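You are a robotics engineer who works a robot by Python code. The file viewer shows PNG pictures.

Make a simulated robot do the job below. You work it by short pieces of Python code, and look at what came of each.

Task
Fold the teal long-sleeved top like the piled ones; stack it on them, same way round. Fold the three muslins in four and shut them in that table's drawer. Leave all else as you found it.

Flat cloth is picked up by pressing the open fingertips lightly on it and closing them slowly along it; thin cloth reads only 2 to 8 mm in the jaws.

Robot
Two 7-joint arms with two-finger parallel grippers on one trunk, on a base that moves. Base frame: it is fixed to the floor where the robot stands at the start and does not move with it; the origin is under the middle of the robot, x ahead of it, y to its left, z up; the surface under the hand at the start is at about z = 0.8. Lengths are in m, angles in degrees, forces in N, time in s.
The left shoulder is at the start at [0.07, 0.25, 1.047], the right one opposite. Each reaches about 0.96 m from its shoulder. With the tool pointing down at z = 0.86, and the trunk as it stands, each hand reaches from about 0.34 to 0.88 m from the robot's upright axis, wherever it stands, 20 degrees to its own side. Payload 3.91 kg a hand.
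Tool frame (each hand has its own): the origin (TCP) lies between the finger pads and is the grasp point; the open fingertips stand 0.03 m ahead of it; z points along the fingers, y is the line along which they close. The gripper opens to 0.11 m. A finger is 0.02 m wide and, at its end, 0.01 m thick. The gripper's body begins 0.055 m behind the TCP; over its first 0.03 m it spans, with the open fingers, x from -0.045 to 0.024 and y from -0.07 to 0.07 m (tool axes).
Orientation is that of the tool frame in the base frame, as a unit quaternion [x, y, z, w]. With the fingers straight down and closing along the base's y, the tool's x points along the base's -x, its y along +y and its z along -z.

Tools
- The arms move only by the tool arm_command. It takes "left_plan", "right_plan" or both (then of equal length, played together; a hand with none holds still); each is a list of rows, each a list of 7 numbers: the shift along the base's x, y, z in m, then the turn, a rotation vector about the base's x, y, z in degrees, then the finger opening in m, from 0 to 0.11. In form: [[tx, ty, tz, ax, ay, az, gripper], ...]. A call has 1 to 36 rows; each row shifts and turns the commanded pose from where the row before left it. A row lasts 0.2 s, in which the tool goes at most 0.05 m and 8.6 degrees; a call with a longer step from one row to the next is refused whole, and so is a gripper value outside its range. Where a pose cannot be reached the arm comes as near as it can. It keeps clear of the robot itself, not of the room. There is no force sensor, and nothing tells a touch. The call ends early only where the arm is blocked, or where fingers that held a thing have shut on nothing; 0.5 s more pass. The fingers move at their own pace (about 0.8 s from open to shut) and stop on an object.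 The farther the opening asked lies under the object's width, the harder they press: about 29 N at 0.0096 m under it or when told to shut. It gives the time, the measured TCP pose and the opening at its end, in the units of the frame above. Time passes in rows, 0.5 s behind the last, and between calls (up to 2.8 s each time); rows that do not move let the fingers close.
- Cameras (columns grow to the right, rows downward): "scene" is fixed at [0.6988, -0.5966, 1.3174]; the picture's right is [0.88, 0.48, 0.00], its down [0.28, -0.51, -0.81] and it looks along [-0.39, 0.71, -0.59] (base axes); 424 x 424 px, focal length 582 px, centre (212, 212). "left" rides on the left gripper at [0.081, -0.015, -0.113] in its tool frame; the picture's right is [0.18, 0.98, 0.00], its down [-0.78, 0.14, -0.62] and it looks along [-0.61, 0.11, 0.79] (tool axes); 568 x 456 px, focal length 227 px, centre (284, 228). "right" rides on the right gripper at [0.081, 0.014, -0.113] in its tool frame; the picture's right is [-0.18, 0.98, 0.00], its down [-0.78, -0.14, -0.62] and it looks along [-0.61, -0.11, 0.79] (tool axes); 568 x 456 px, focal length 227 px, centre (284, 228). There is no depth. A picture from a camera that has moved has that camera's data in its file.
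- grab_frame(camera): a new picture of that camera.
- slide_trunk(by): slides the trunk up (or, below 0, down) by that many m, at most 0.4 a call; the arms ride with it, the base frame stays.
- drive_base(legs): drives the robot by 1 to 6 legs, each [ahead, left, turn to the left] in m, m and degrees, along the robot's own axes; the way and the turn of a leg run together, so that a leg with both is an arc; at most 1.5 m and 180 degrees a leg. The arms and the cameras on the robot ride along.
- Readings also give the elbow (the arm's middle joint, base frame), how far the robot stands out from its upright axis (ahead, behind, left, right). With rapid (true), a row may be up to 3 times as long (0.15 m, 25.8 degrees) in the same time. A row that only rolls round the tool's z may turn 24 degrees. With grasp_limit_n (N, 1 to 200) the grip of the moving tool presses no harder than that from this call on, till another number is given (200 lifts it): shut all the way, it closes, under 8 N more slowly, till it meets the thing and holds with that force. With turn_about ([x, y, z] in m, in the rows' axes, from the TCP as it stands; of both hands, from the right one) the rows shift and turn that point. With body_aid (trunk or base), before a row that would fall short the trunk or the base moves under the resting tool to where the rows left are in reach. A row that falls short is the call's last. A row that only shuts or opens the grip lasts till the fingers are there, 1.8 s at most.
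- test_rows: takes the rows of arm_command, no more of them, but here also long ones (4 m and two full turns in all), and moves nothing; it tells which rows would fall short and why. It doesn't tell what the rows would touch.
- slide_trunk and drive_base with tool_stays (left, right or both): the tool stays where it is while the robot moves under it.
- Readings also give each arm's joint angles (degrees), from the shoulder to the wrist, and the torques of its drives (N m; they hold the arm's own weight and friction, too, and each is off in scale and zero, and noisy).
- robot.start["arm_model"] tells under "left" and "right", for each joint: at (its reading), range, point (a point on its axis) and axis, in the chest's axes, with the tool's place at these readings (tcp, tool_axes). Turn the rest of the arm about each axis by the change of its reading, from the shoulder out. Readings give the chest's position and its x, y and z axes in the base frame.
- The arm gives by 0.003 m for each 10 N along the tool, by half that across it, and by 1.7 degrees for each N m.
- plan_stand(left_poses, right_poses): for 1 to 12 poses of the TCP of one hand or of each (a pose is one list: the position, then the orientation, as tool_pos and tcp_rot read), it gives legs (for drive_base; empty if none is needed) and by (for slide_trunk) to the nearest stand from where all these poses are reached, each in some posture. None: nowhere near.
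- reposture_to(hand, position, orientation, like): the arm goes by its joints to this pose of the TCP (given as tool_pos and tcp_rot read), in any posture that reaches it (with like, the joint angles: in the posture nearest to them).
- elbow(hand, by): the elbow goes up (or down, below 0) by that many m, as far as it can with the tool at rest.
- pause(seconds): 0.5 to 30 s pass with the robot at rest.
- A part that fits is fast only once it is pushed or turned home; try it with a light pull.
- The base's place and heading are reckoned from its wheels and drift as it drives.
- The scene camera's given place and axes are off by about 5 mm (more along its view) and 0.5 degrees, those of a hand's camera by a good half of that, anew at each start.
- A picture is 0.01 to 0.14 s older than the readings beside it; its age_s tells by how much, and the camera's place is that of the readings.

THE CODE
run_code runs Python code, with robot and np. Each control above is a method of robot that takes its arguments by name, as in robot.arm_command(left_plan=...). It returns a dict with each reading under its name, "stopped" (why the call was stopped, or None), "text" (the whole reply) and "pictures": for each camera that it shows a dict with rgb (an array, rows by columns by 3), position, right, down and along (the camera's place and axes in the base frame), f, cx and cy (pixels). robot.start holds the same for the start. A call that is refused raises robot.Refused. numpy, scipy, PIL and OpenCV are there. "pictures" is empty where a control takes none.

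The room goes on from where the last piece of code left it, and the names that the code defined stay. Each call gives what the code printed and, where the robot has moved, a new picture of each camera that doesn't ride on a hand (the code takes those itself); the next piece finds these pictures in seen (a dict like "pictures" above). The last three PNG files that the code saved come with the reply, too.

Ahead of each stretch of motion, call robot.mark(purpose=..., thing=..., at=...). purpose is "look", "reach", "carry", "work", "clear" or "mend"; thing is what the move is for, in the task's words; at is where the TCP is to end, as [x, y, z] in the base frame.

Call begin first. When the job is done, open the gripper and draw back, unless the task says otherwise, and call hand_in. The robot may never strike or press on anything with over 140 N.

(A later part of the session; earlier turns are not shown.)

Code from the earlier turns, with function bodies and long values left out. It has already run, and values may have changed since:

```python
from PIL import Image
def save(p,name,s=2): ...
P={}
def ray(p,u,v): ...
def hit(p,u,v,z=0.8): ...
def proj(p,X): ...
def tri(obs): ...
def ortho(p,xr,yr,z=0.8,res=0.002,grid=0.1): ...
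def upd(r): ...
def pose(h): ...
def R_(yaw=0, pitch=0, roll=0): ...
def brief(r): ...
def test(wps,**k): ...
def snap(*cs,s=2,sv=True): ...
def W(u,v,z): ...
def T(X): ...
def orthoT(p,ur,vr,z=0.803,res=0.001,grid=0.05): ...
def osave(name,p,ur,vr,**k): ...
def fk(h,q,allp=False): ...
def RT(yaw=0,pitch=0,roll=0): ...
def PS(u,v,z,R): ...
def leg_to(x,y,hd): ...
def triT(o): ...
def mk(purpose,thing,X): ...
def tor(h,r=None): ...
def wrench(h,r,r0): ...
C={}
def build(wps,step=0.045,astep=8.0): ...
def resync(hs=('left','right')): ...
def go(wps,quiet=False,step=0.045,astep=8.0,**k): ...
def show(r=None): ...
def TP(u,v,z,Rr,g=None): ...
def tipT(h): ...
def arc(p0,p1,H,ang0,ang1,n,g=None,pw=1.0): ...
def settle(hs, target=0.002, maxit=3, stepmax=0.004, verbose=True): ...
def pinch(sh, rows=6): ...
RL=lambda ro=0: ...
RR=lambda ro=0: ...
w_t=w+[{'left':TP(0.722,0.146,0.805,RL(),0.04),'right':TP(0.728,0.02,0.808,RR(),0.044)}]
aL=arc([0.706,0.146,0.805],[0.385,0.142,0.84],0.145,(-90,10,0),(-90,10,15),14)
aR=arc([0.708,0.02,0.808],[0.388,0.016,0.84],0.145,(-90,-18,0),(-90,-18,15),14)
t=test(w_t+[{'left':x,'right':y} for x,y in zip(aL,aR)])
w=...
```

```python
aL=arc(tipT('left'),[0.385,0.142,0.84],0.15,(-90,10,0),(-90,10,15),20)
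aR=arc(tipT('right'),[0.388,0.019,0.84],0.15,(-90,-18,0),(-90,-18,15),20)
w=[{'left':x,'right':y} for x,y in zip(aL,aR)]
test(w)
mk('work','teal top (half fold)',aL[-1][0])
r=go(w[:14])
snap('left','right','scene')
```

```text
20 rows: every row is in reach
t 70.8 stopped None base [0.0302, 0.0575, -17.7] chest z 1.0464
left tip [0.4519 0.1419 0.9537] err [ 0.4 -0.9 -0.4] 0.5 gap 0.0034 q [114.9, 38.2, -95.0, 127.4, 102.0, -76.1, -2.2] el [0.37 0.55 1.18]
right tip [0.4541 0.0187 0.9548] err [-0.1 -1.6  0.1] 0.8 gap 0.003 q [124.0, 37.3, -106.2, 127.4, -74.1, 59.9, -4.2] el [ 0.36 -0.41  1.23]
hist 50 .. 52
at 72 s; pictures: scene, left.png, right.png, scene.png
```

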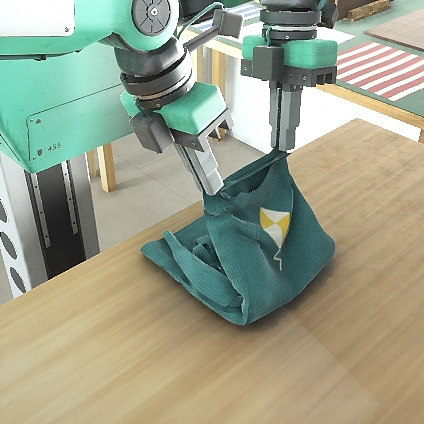

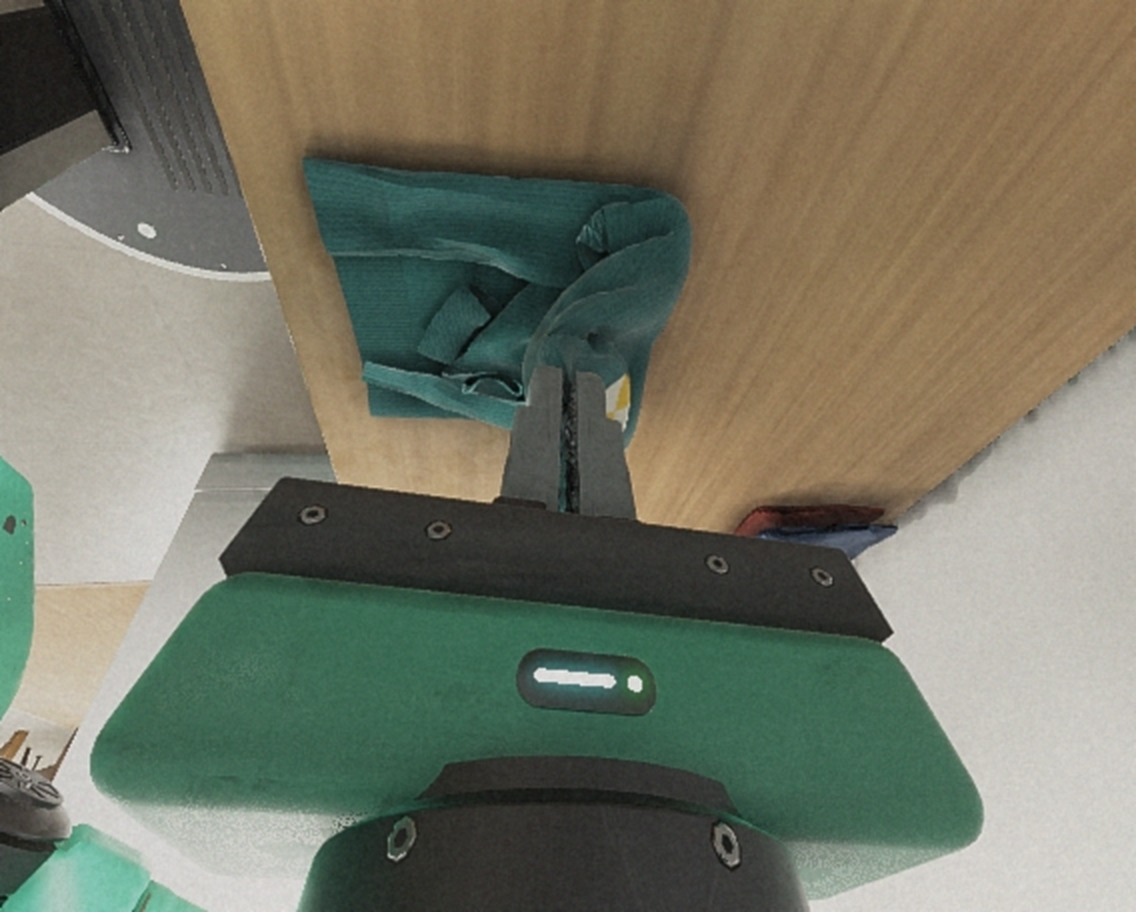

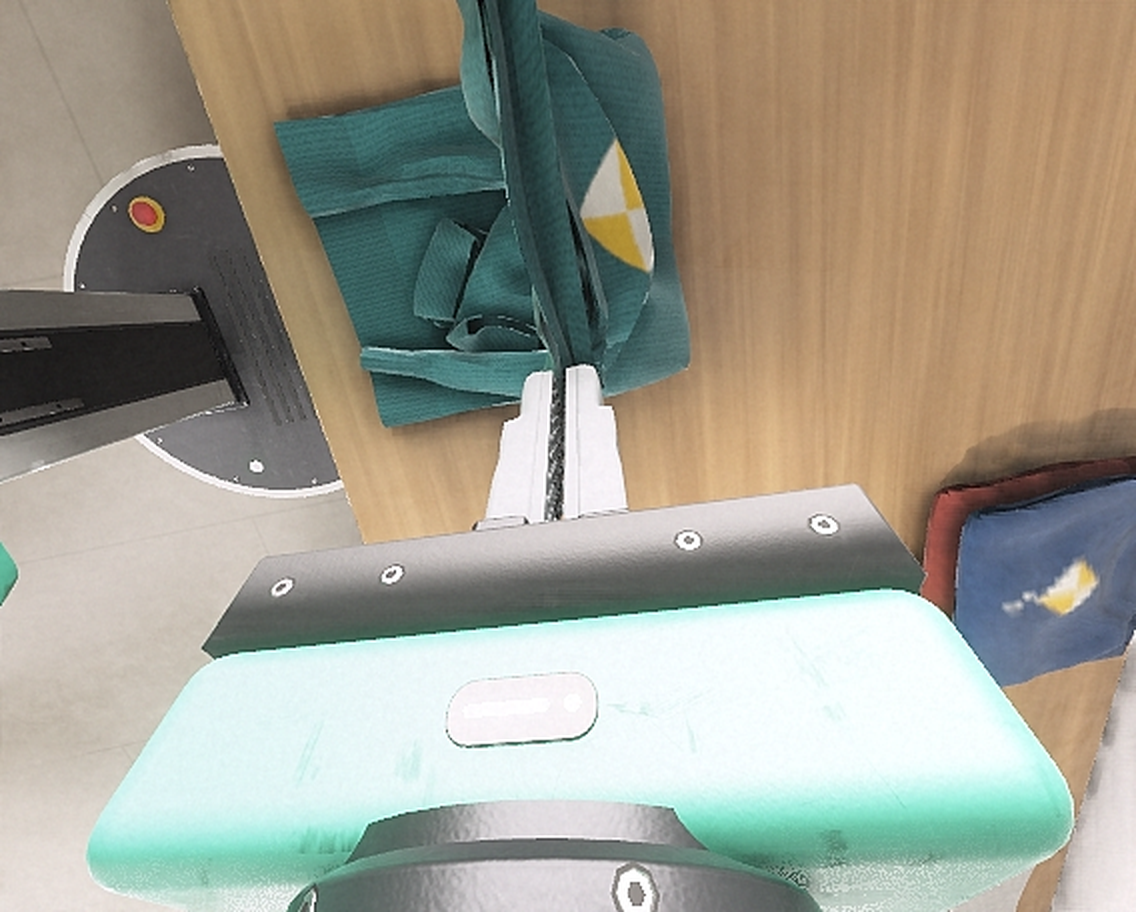

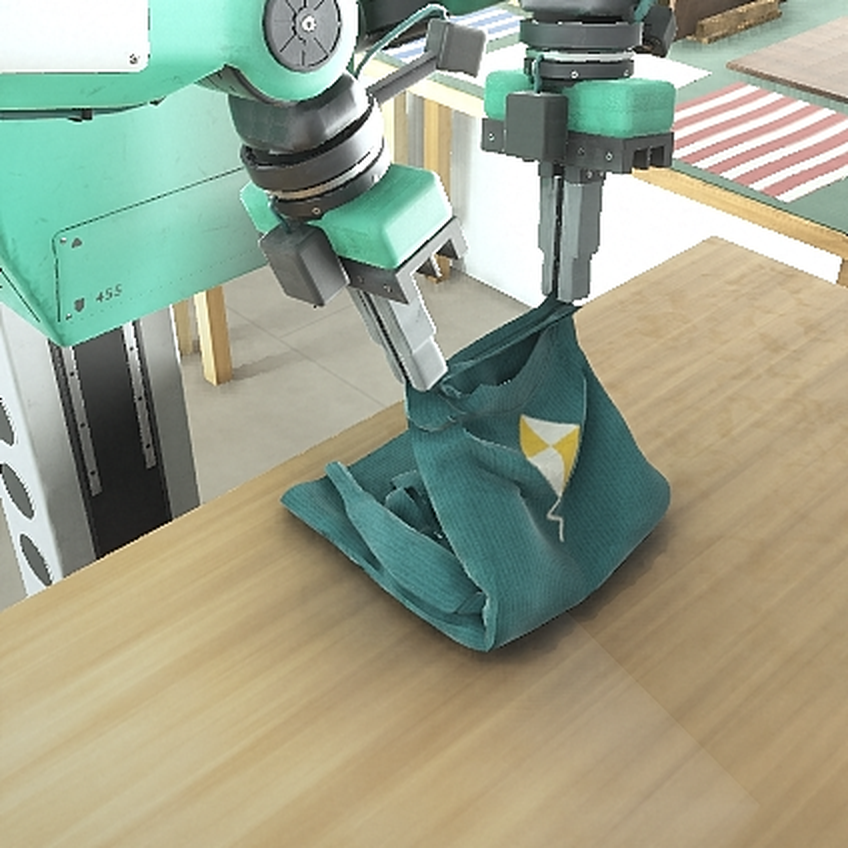

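```python
w2=[]
for i in range(14,20):
    f=(i-13)/6
    l=aL[i]; rr=aR[i]
    w2.append({'left':(l[0]+W(-0.004*f,0.006*f,0),l[1],None),'right':(rr[0]+W(-0.005*f,-0.005*f,0),rr[1],None)})
test(w2)
r=go(w2)
snap('left','right');snap('scene',s=3)
```

```text
6 rows: every row is in reach
t 73.7 stopped None base [0.0302, 0.0575, -17.7] chest z 1.0465
left tip [0.381  0.1465 0.8403] err [ 0.2 -1.3  0.4] 0.5 gap 0.0034 q [107.1, 36.1, -105.5, 144.1, 76.1, -70.3, 19.2] el [0.4  0.54 1.14]
right tip [0.382  0.0139 0.8405] err [-0.8  0.   0.5] 0.5 gap 0.003 q [117.6, 32.7, -117.1, 144.1, -108.0, 53.1, 24.9] el [ 0.39 -0.38  1.2 ]
hist 53 .. 54
hist 55 .. 55
at 75 s; pictures: scene, left.png, right.png, scene.png
```

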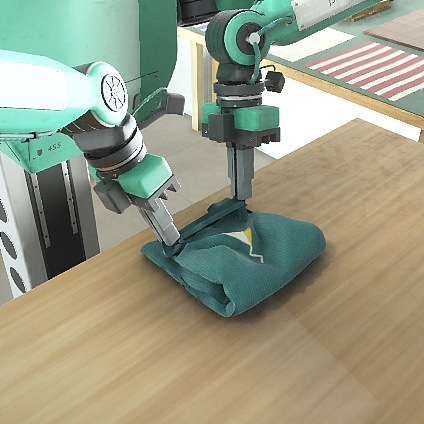

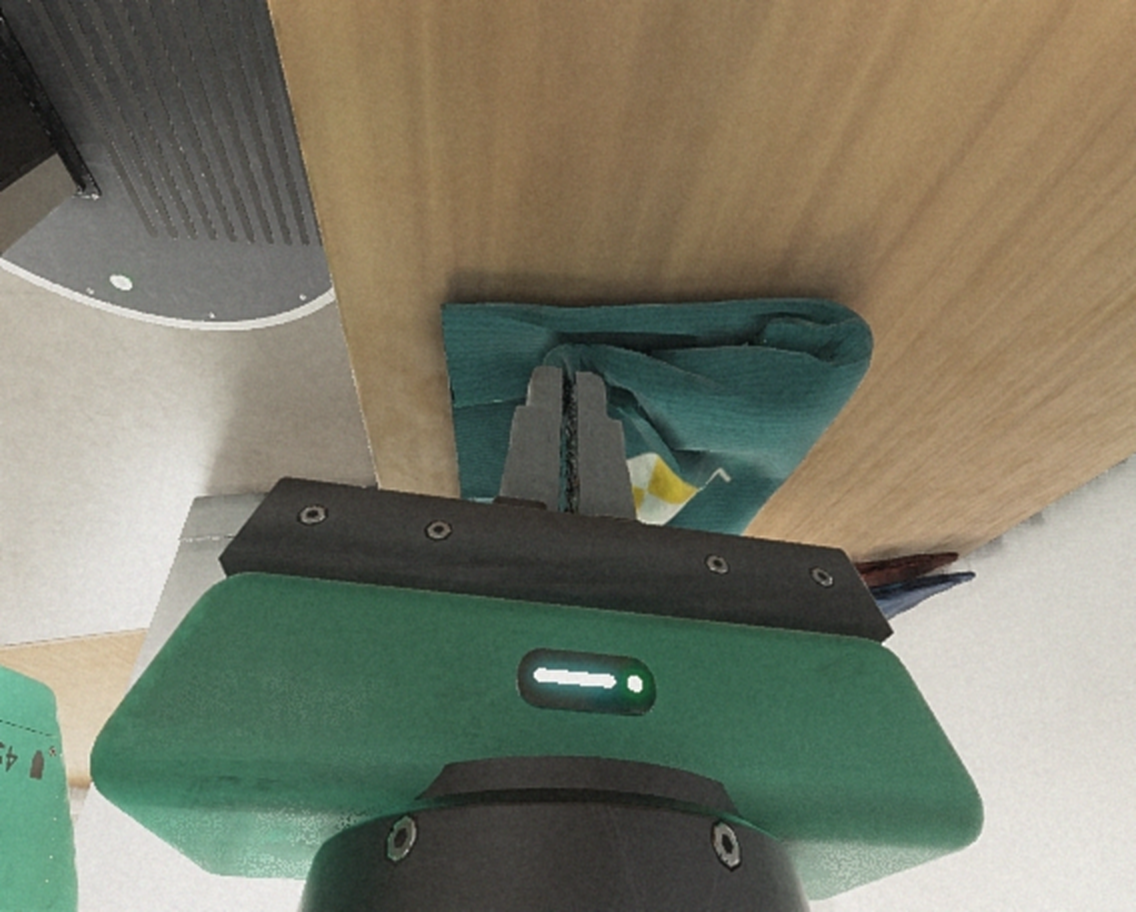

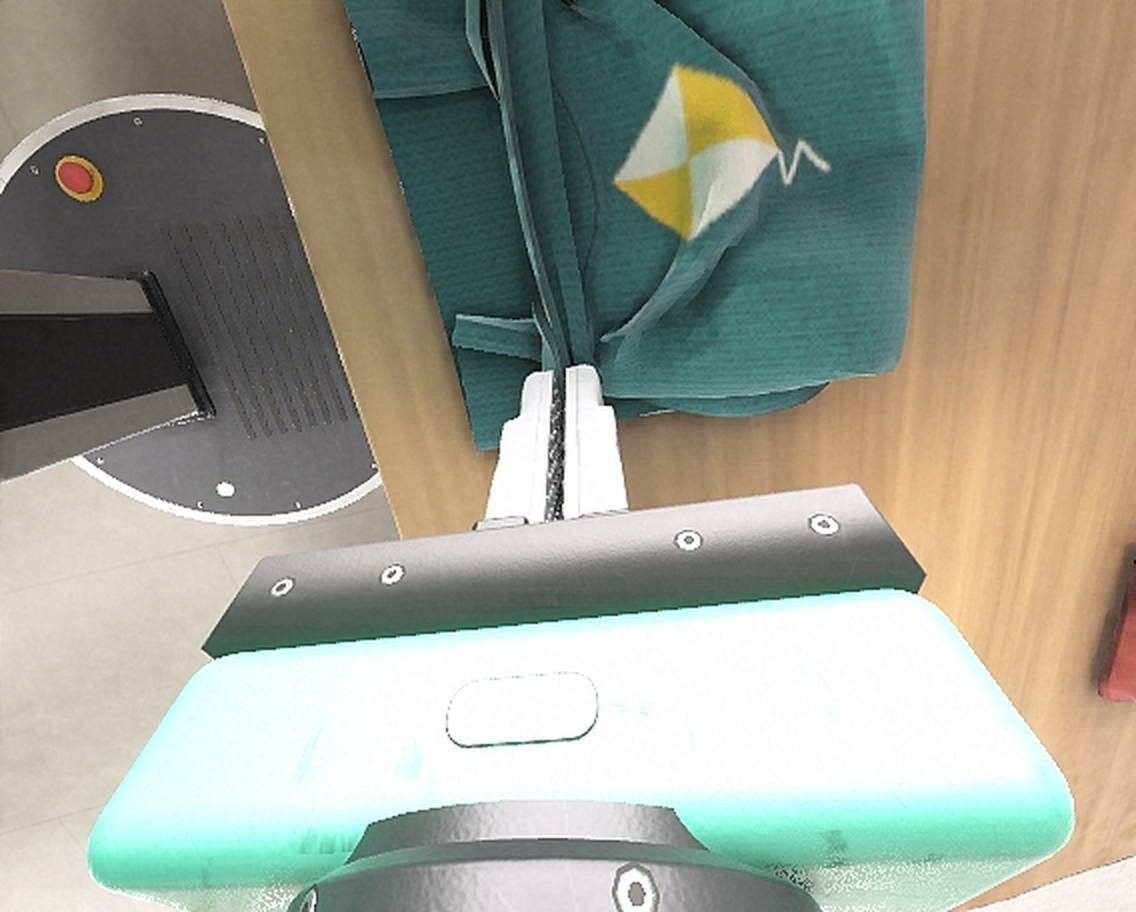

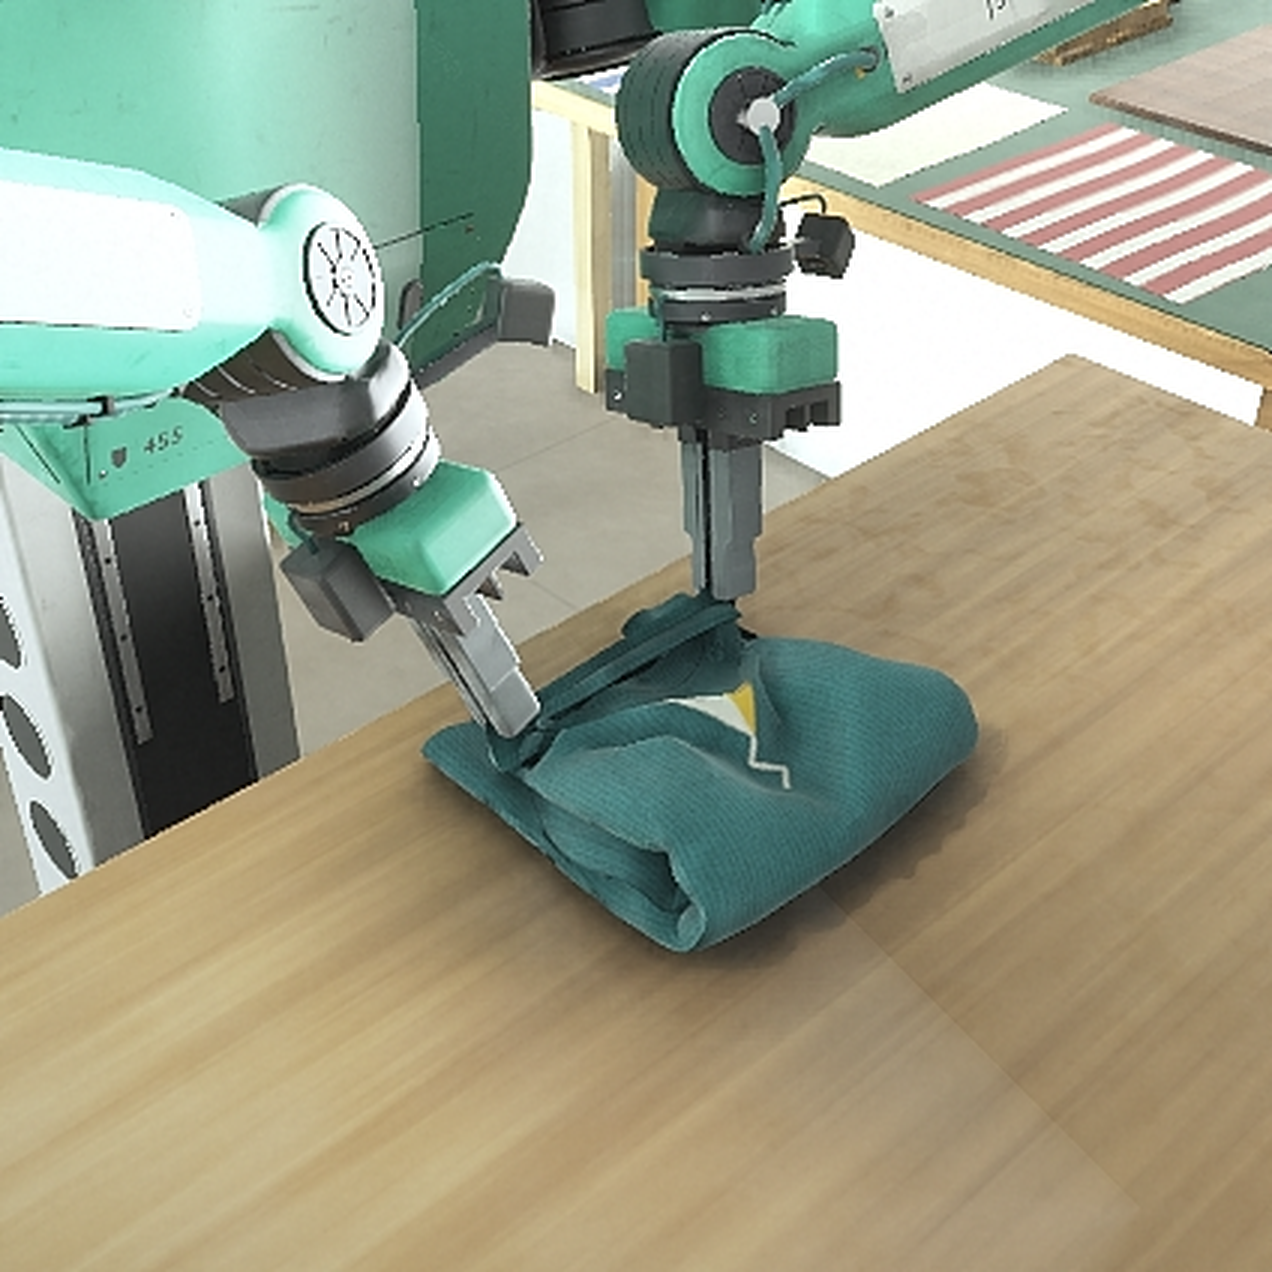

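```python
w=[{'left':TP(0.365,0.149,0.831,RL(7)),'right':TP(0.366,0.012,0.831,RR(7)),'n':3},
   {'left':TP(0.365,0.149,0.833,RL(7),0.026),'right':TP(0.366,0.012,0.833,RR(7),0.026),'n':3},
   {'left':TP(0.365,0.158,0.885,RL(4),0.03),'right':TP(0.366,0.0,0.885,RR(4),0.03),'step':0.025},
   {'left':TP(0.44,0.30,0.98,RT(-90,10,0),0.03),'right':TP(0.50,0.075,0.97,RT(-90,0,0),0.07)}]
test(w)
mk('clear','teal top',w[-1]['right'][0])
r=go(w)
snap('left','right');snap('scene',s=3)
```

```text
14 rows: every row is in reach
t 84.1 stopped None base [0.0302, 0.0575, -17.7] chest z 1.0465
left tip [0.4392 0.2988 0.9803] err [-0.5 -1.1  0.3] 0.6 gap 0.0291 q [116.7, 61.5, -94.4, 125.3, 116.2, -89.1, -25.2] el [0.26 0.66 1.14]
right tip [0.4988 0.0743 0.9714] err [-0.9 -0.6  1.4] 0.8 gap 0.0699 q [124.3, 16.6, -107.3, 103.0, -58.4, 78.1, -11.4] el [ 0.41 -0.28  1.26]
hist 56 .. 57
hist 58 .. 58
at 84 s; pictures: scene, left.png, right.png, scene.png
```

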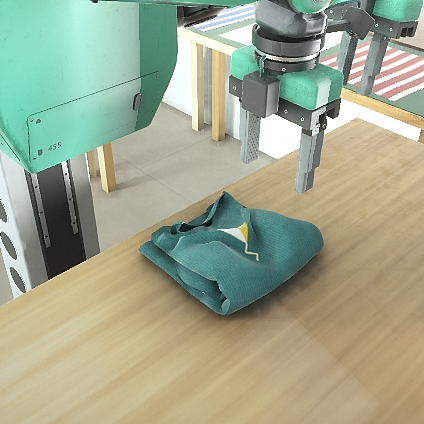

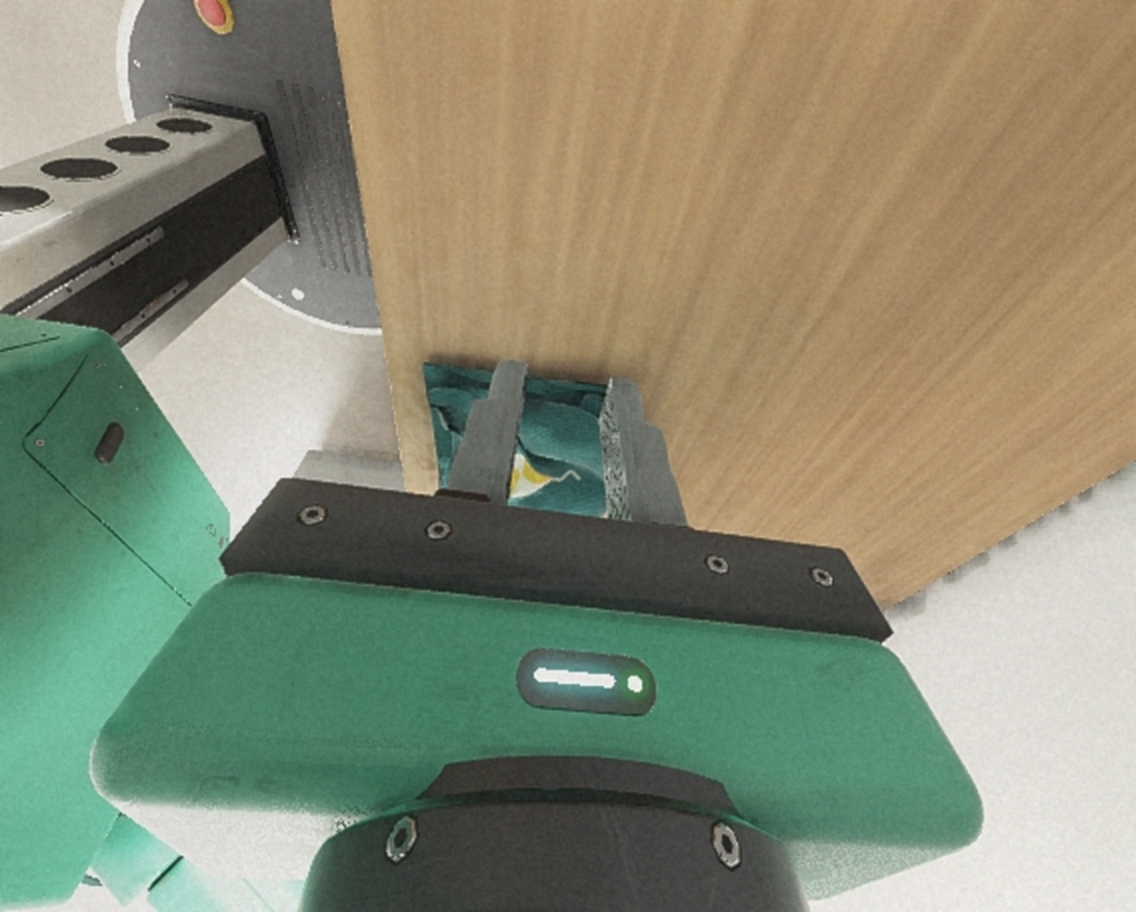

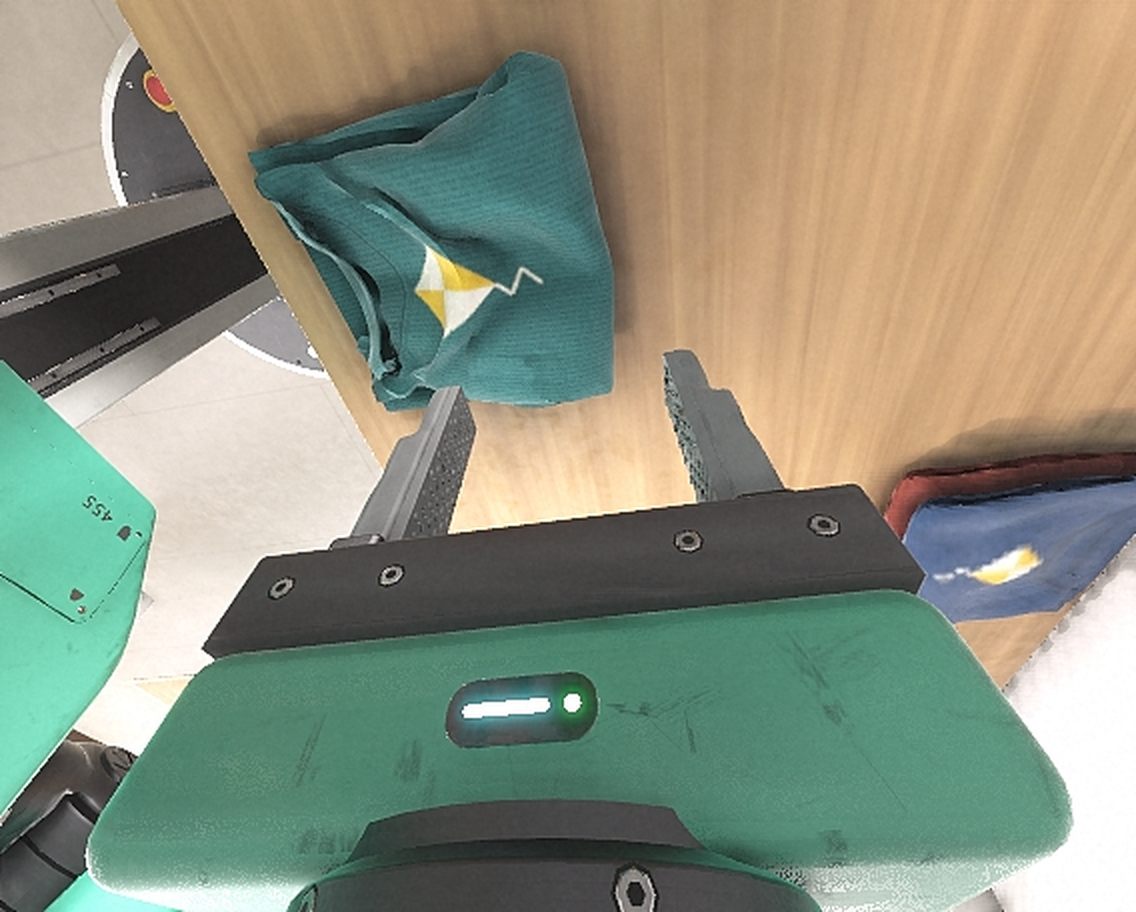

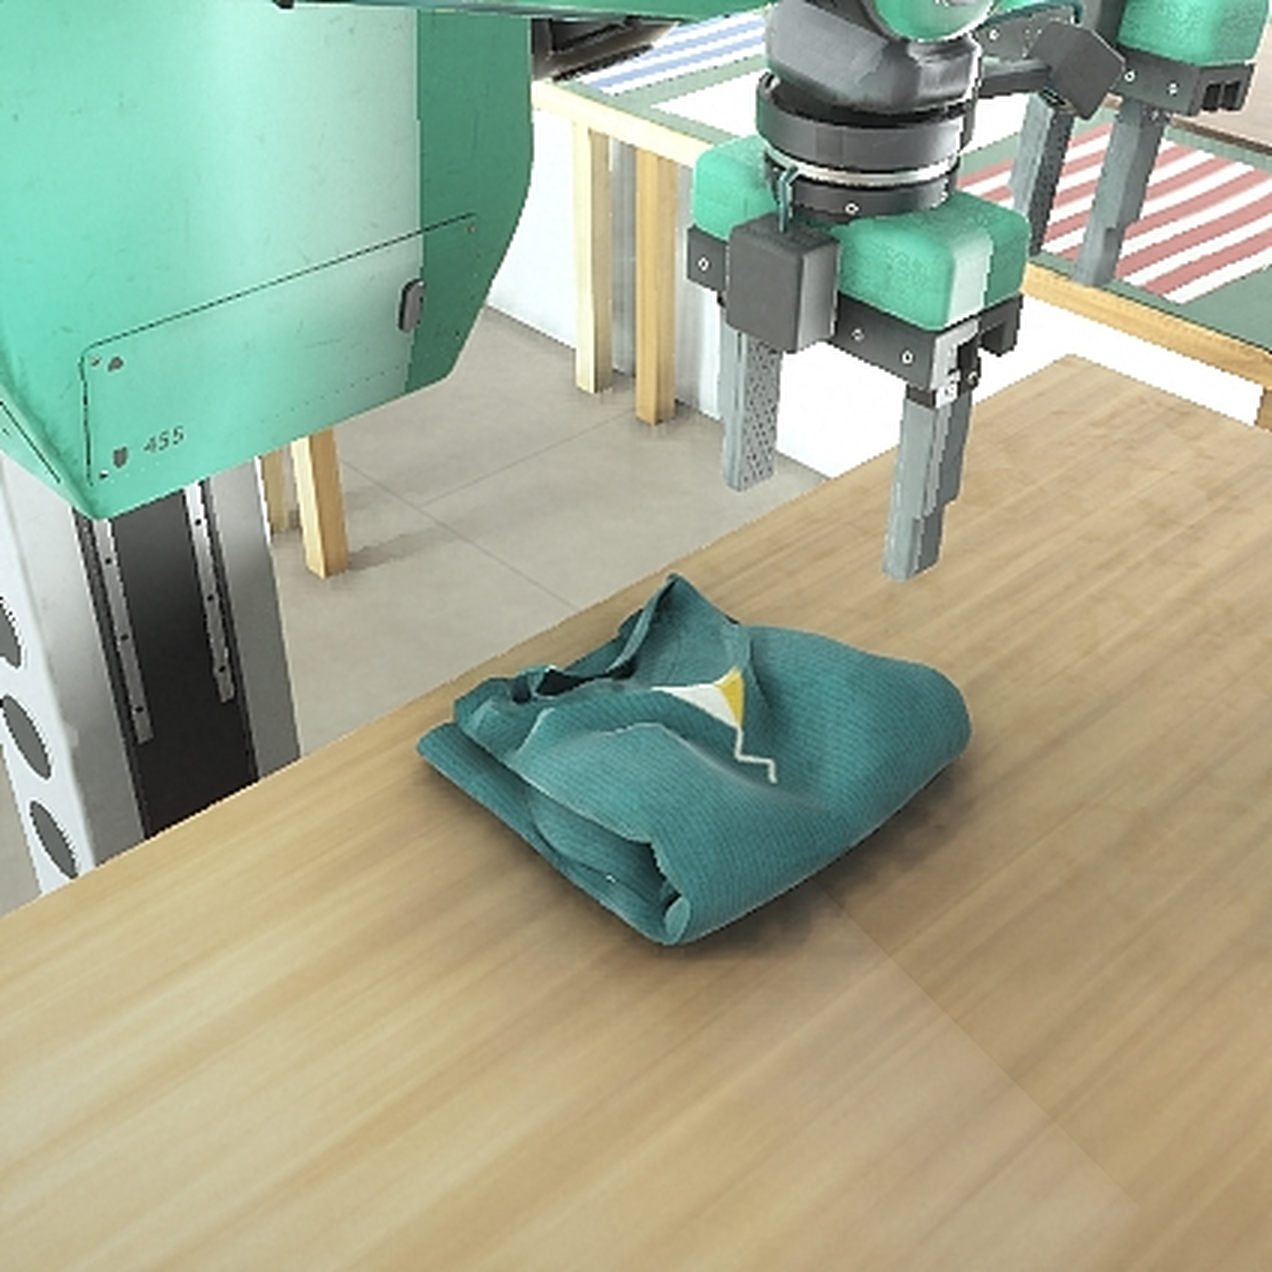

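```python
show()
snap('right','scene',sv=False)
Rr_,Sc=P['right'],P['scene']
print('kite tip',triT([(Rr_,494/2,288/2),(Sc,741/3,731/3)]))
print('tail end',triT([(Rr_,542/2,281/2),(Sc,775/3,781/3)]))
print('kite left',triT([(Rr_,430/2,246/2),(Sc,737/3,668/3)]))
print('shoulder L',triT([(Rr_,256/2,181/2),(Sc,673/3,575/3)]))
a=orthoT(Rr_,(0.28,0.6),(-0.06,0.22),z=0.825,res=0.0004); b=orthoT(Sc,(0.28,0.6),(-0.06,0.22),z=0.825,res=0.0004)
Image.fromarray(np.hstack([a,b])).save('b.png')
```

```text
t 84.1 stopped None base [0.0302, 0.0575, -17.7] chest z 1.0465
left tip [0.4392 0.2988 0.9803] err [-0.5 -1.1  0.3] 0.6 gap 0.0291 q [116.7, 61.5, -94.4, 125.3, 116.2, -89.1, -25.2] el [0.26 0.66 1.14]
right tip [0.4988 0.0743 0.9714] err [-0.9 -0.6  1.4] 0.8 gap 0.0699 q [124.3, 16.6, -107.3, 103.0, -58.4, 78.1, -11.4] el [ 0.41 -0.28  1.26]
hist 59 .. 60
kite tip (array([0.4555, 0.0789, 0.8464]), [array([ 1. , -0.9]), array([-1.1, -0.6])])
tail end (array([0.4817, 0.0743, 0.8367]), [array([ 0.2, -0.2]), array([-0.3, -0.2])])
kite left (array([0.4271, 0.1073, 0.8492]), [array([ 0.2, -0.2]), array([-0.2, -0.2])])
shoulder L (array([0.342 , 0.152 , 0.8359]), [array([-0.7,  0.5]), array([0.5, 0.3])])
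at 84 s; pictures: b.png
```

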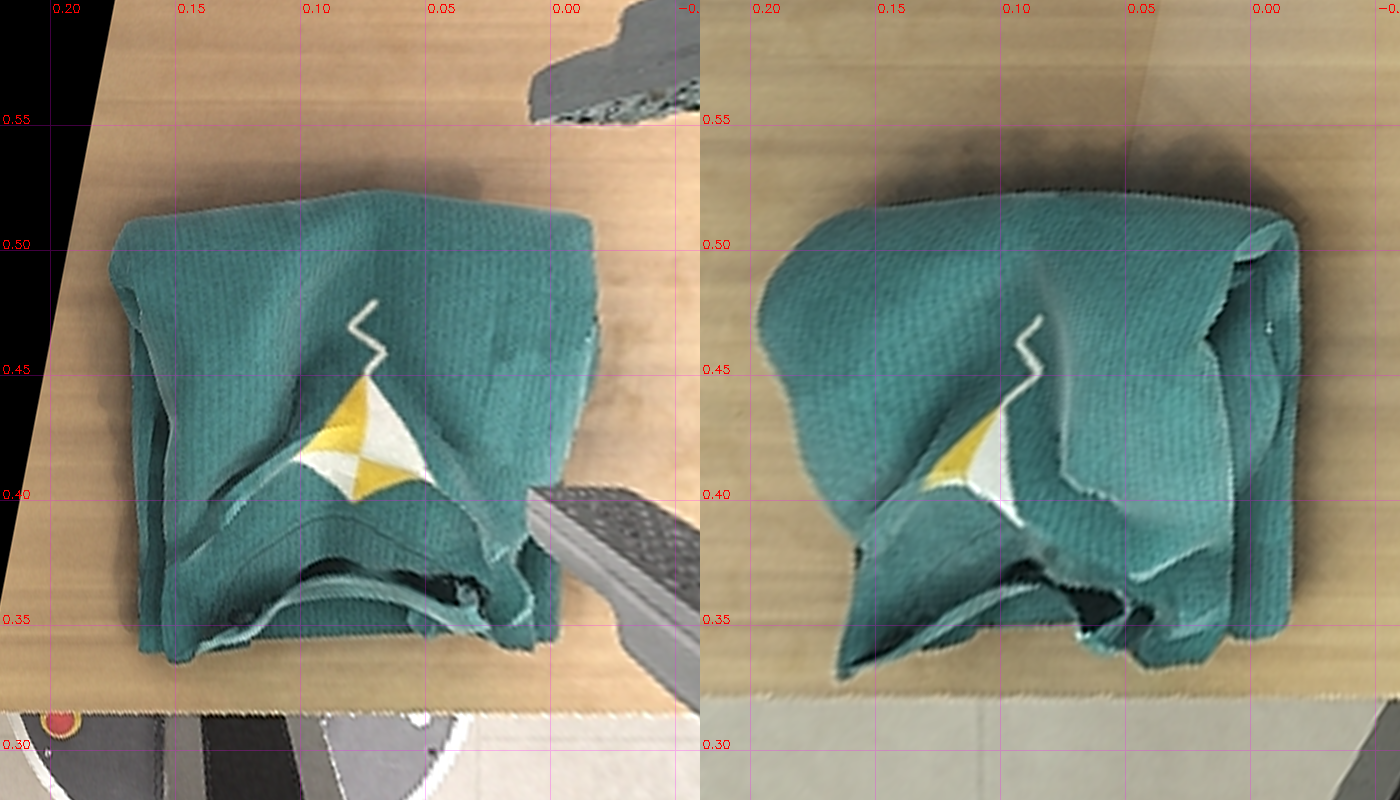

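```python
Rg=RT(-90,0,-35)
w=[{'right':TP(0.525,0.078,0.86,Rg,0.056)},{'right':TP(0.500,0.078,0.8235,Rg,0.056),'step':0.012}]
wt=w+[{'right':TP(0.50,0.078,0.90,RT(-90,0,-25),0)},{'right':TP(0.52,0.06,1.05,RT(-90,0,0),0)}]
test(wt)
mk('reach','folded teal top',w[-1]['right'][0])
r=go(w)
snap('right');snap('scene',s=3)
```

```text
15 rows: every row is in reach
t 86.2 stopped None base [0.0303, 0.0575, -17.7] chest z 1.0466
left tip [0.4394 0.2994 0.98  ] err [-0.3 -0.5 -0. ] 0.5 gap 0.0291 q [116.7, 61.5, -94.4, 125.4, 116.2, -89.1, -25.1] el [0.26 0.66 1.14]
right tip [0.5006 0.078  0.826 ] err [ 0.7 -0.1  2.4] 0.2 gap 0.0557 q [100.5, 11.8, -110.9, 83.2, -44.9, 87.9, -27.4] el [ 0.47 -0.25  1.11]
hist 61 .. 61
hist 62 .. 62
at 86 s; pictures: scene, right.png, scene.png
```

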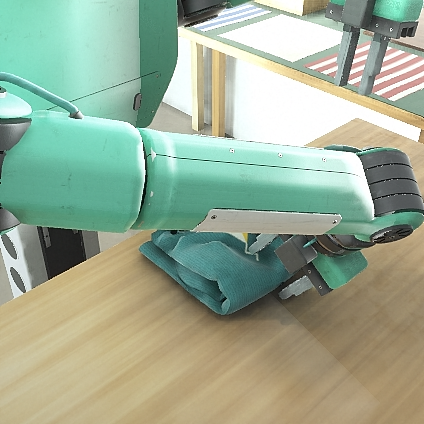

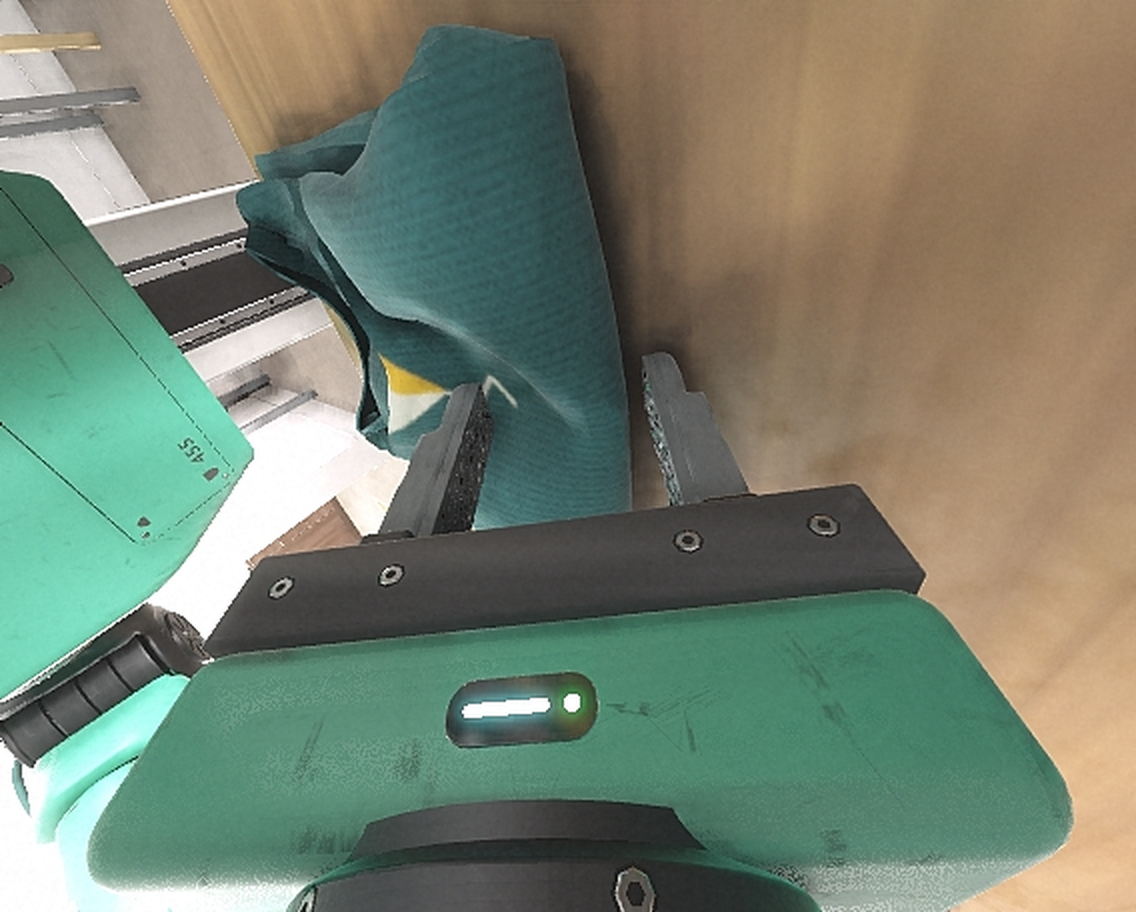

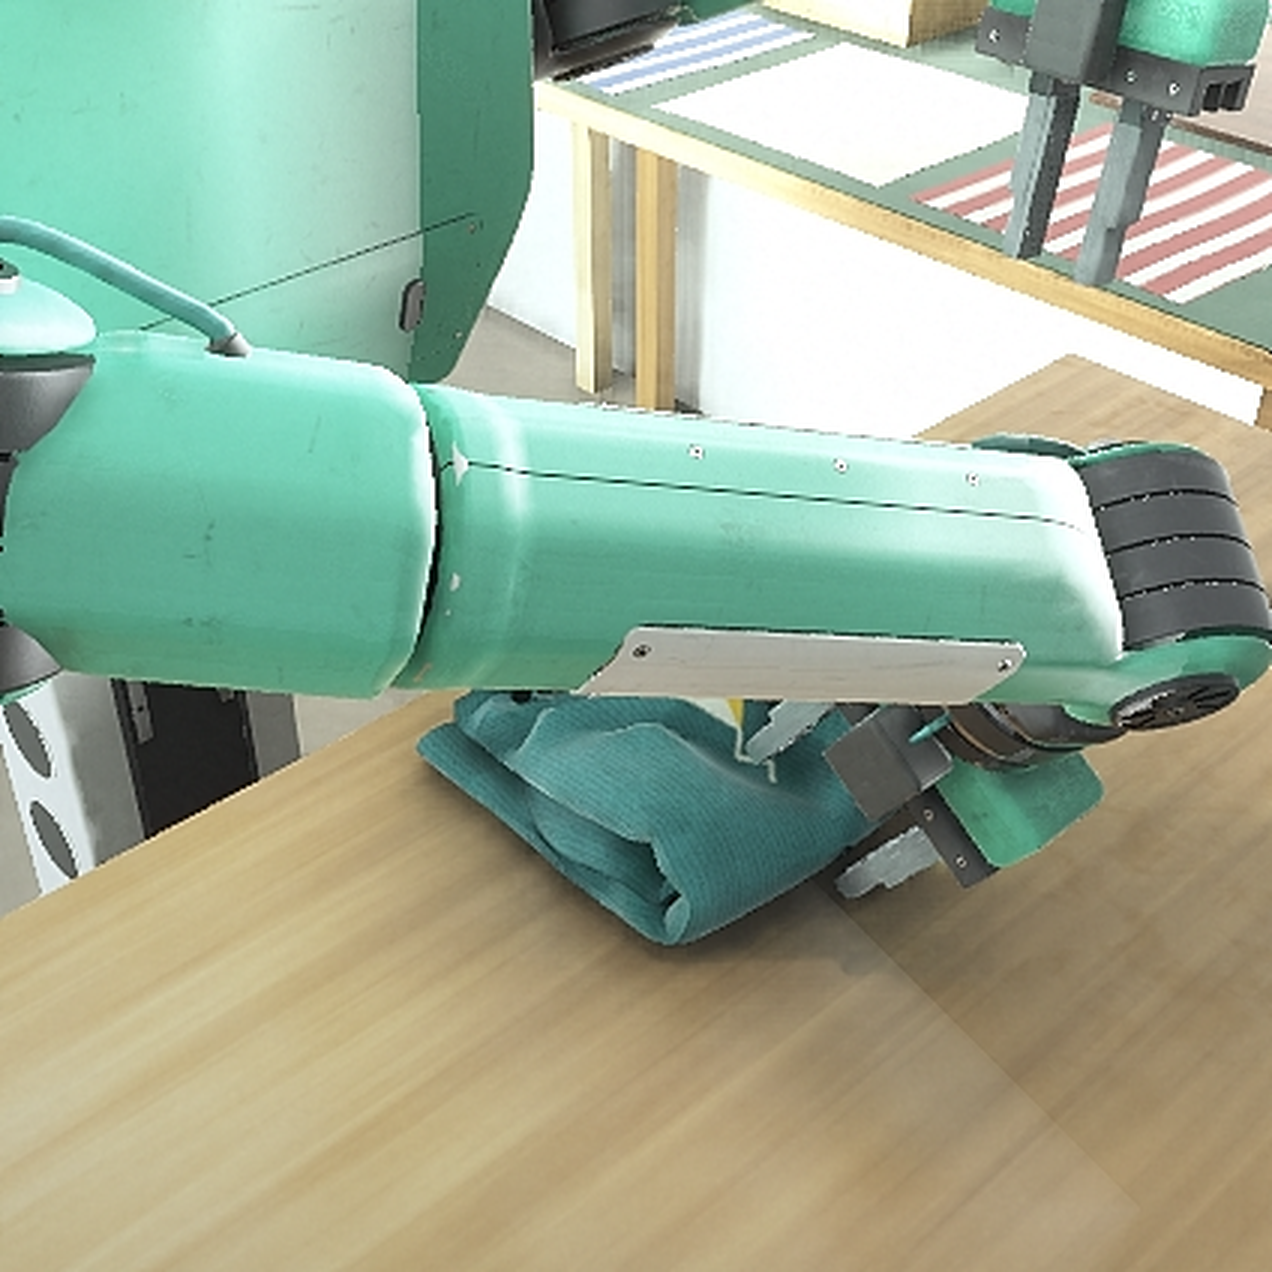

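```python
mk('carry','folded teal top',W(0.78,-0.243,0.88))
r=go([{'right':TP(0.495,0.078,0.8215,Rg,0.046),'n':2},{'right':TP(0.499,0.078,0.8115,Rg,0.0),'n':7},{'right':(None,None,0.0)}])
snap('right')
if r['right_finger_gap']>0.002:
    r=go([{'right':TP(0.495,0.078,0.87,RT(-90,0,-30)),'step':0.02},{'right':TP(0.485,0.078,0.94,RT(-90,0,-17)),'step':0.025},{'right':TP(0.51,0.06,1.03,RT(-90,0,0)),'step':0.025}])
snap('left');snap('scene',s=3)
```

```text
t 89.2 stopped None base [0.0302, 0.0575, -17.7] chest z 1.0464
left tip [0.4394 0.2996 0.9797] err [-0.3 -0.3 -0.3] 0.6 gap 0.0291 q [116.7, 61.5, -94.4, 125.4, 116.2, -89.1, -25.1] el [0.26 0.66 1.14]
right tip [0.4985 0.0769 0.8123] err [-0.4 -0.9  0.7] 0.5 gap 0.0046 q [99.4, 11.7, -111.4, 83.3, -45.7, 87.3, -27.4] el [ 0.47 -0.24  1.1 ]
hist 63 .. 63
t 92.7 stopped None base [0.0302, 0.0575, -17.7] chest z 1.0463
left tip [0.4396 0.2999 0.9798] err [-0.1 -0.  -0.2] 0.6 gap 0.0291 q [116.7, 61.5, -94.4, 125.2, 116.1, -89.1, -25.2] el [0.26 0.66 1.14]
right tip [0.5093 0.0593 1.0304] err [-0.6 -0.6  0.4] 0.4 gap 0.0044 q [127.8, 18.6, -104.7, 99.0, -54.9, 84.4, -15.5] el [ 0.39 -0.29  1.28]
hist 64 .. 64
hist 65 .. 65
at 94 s; pictures: scene, right.png, left.png, scene.png
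```

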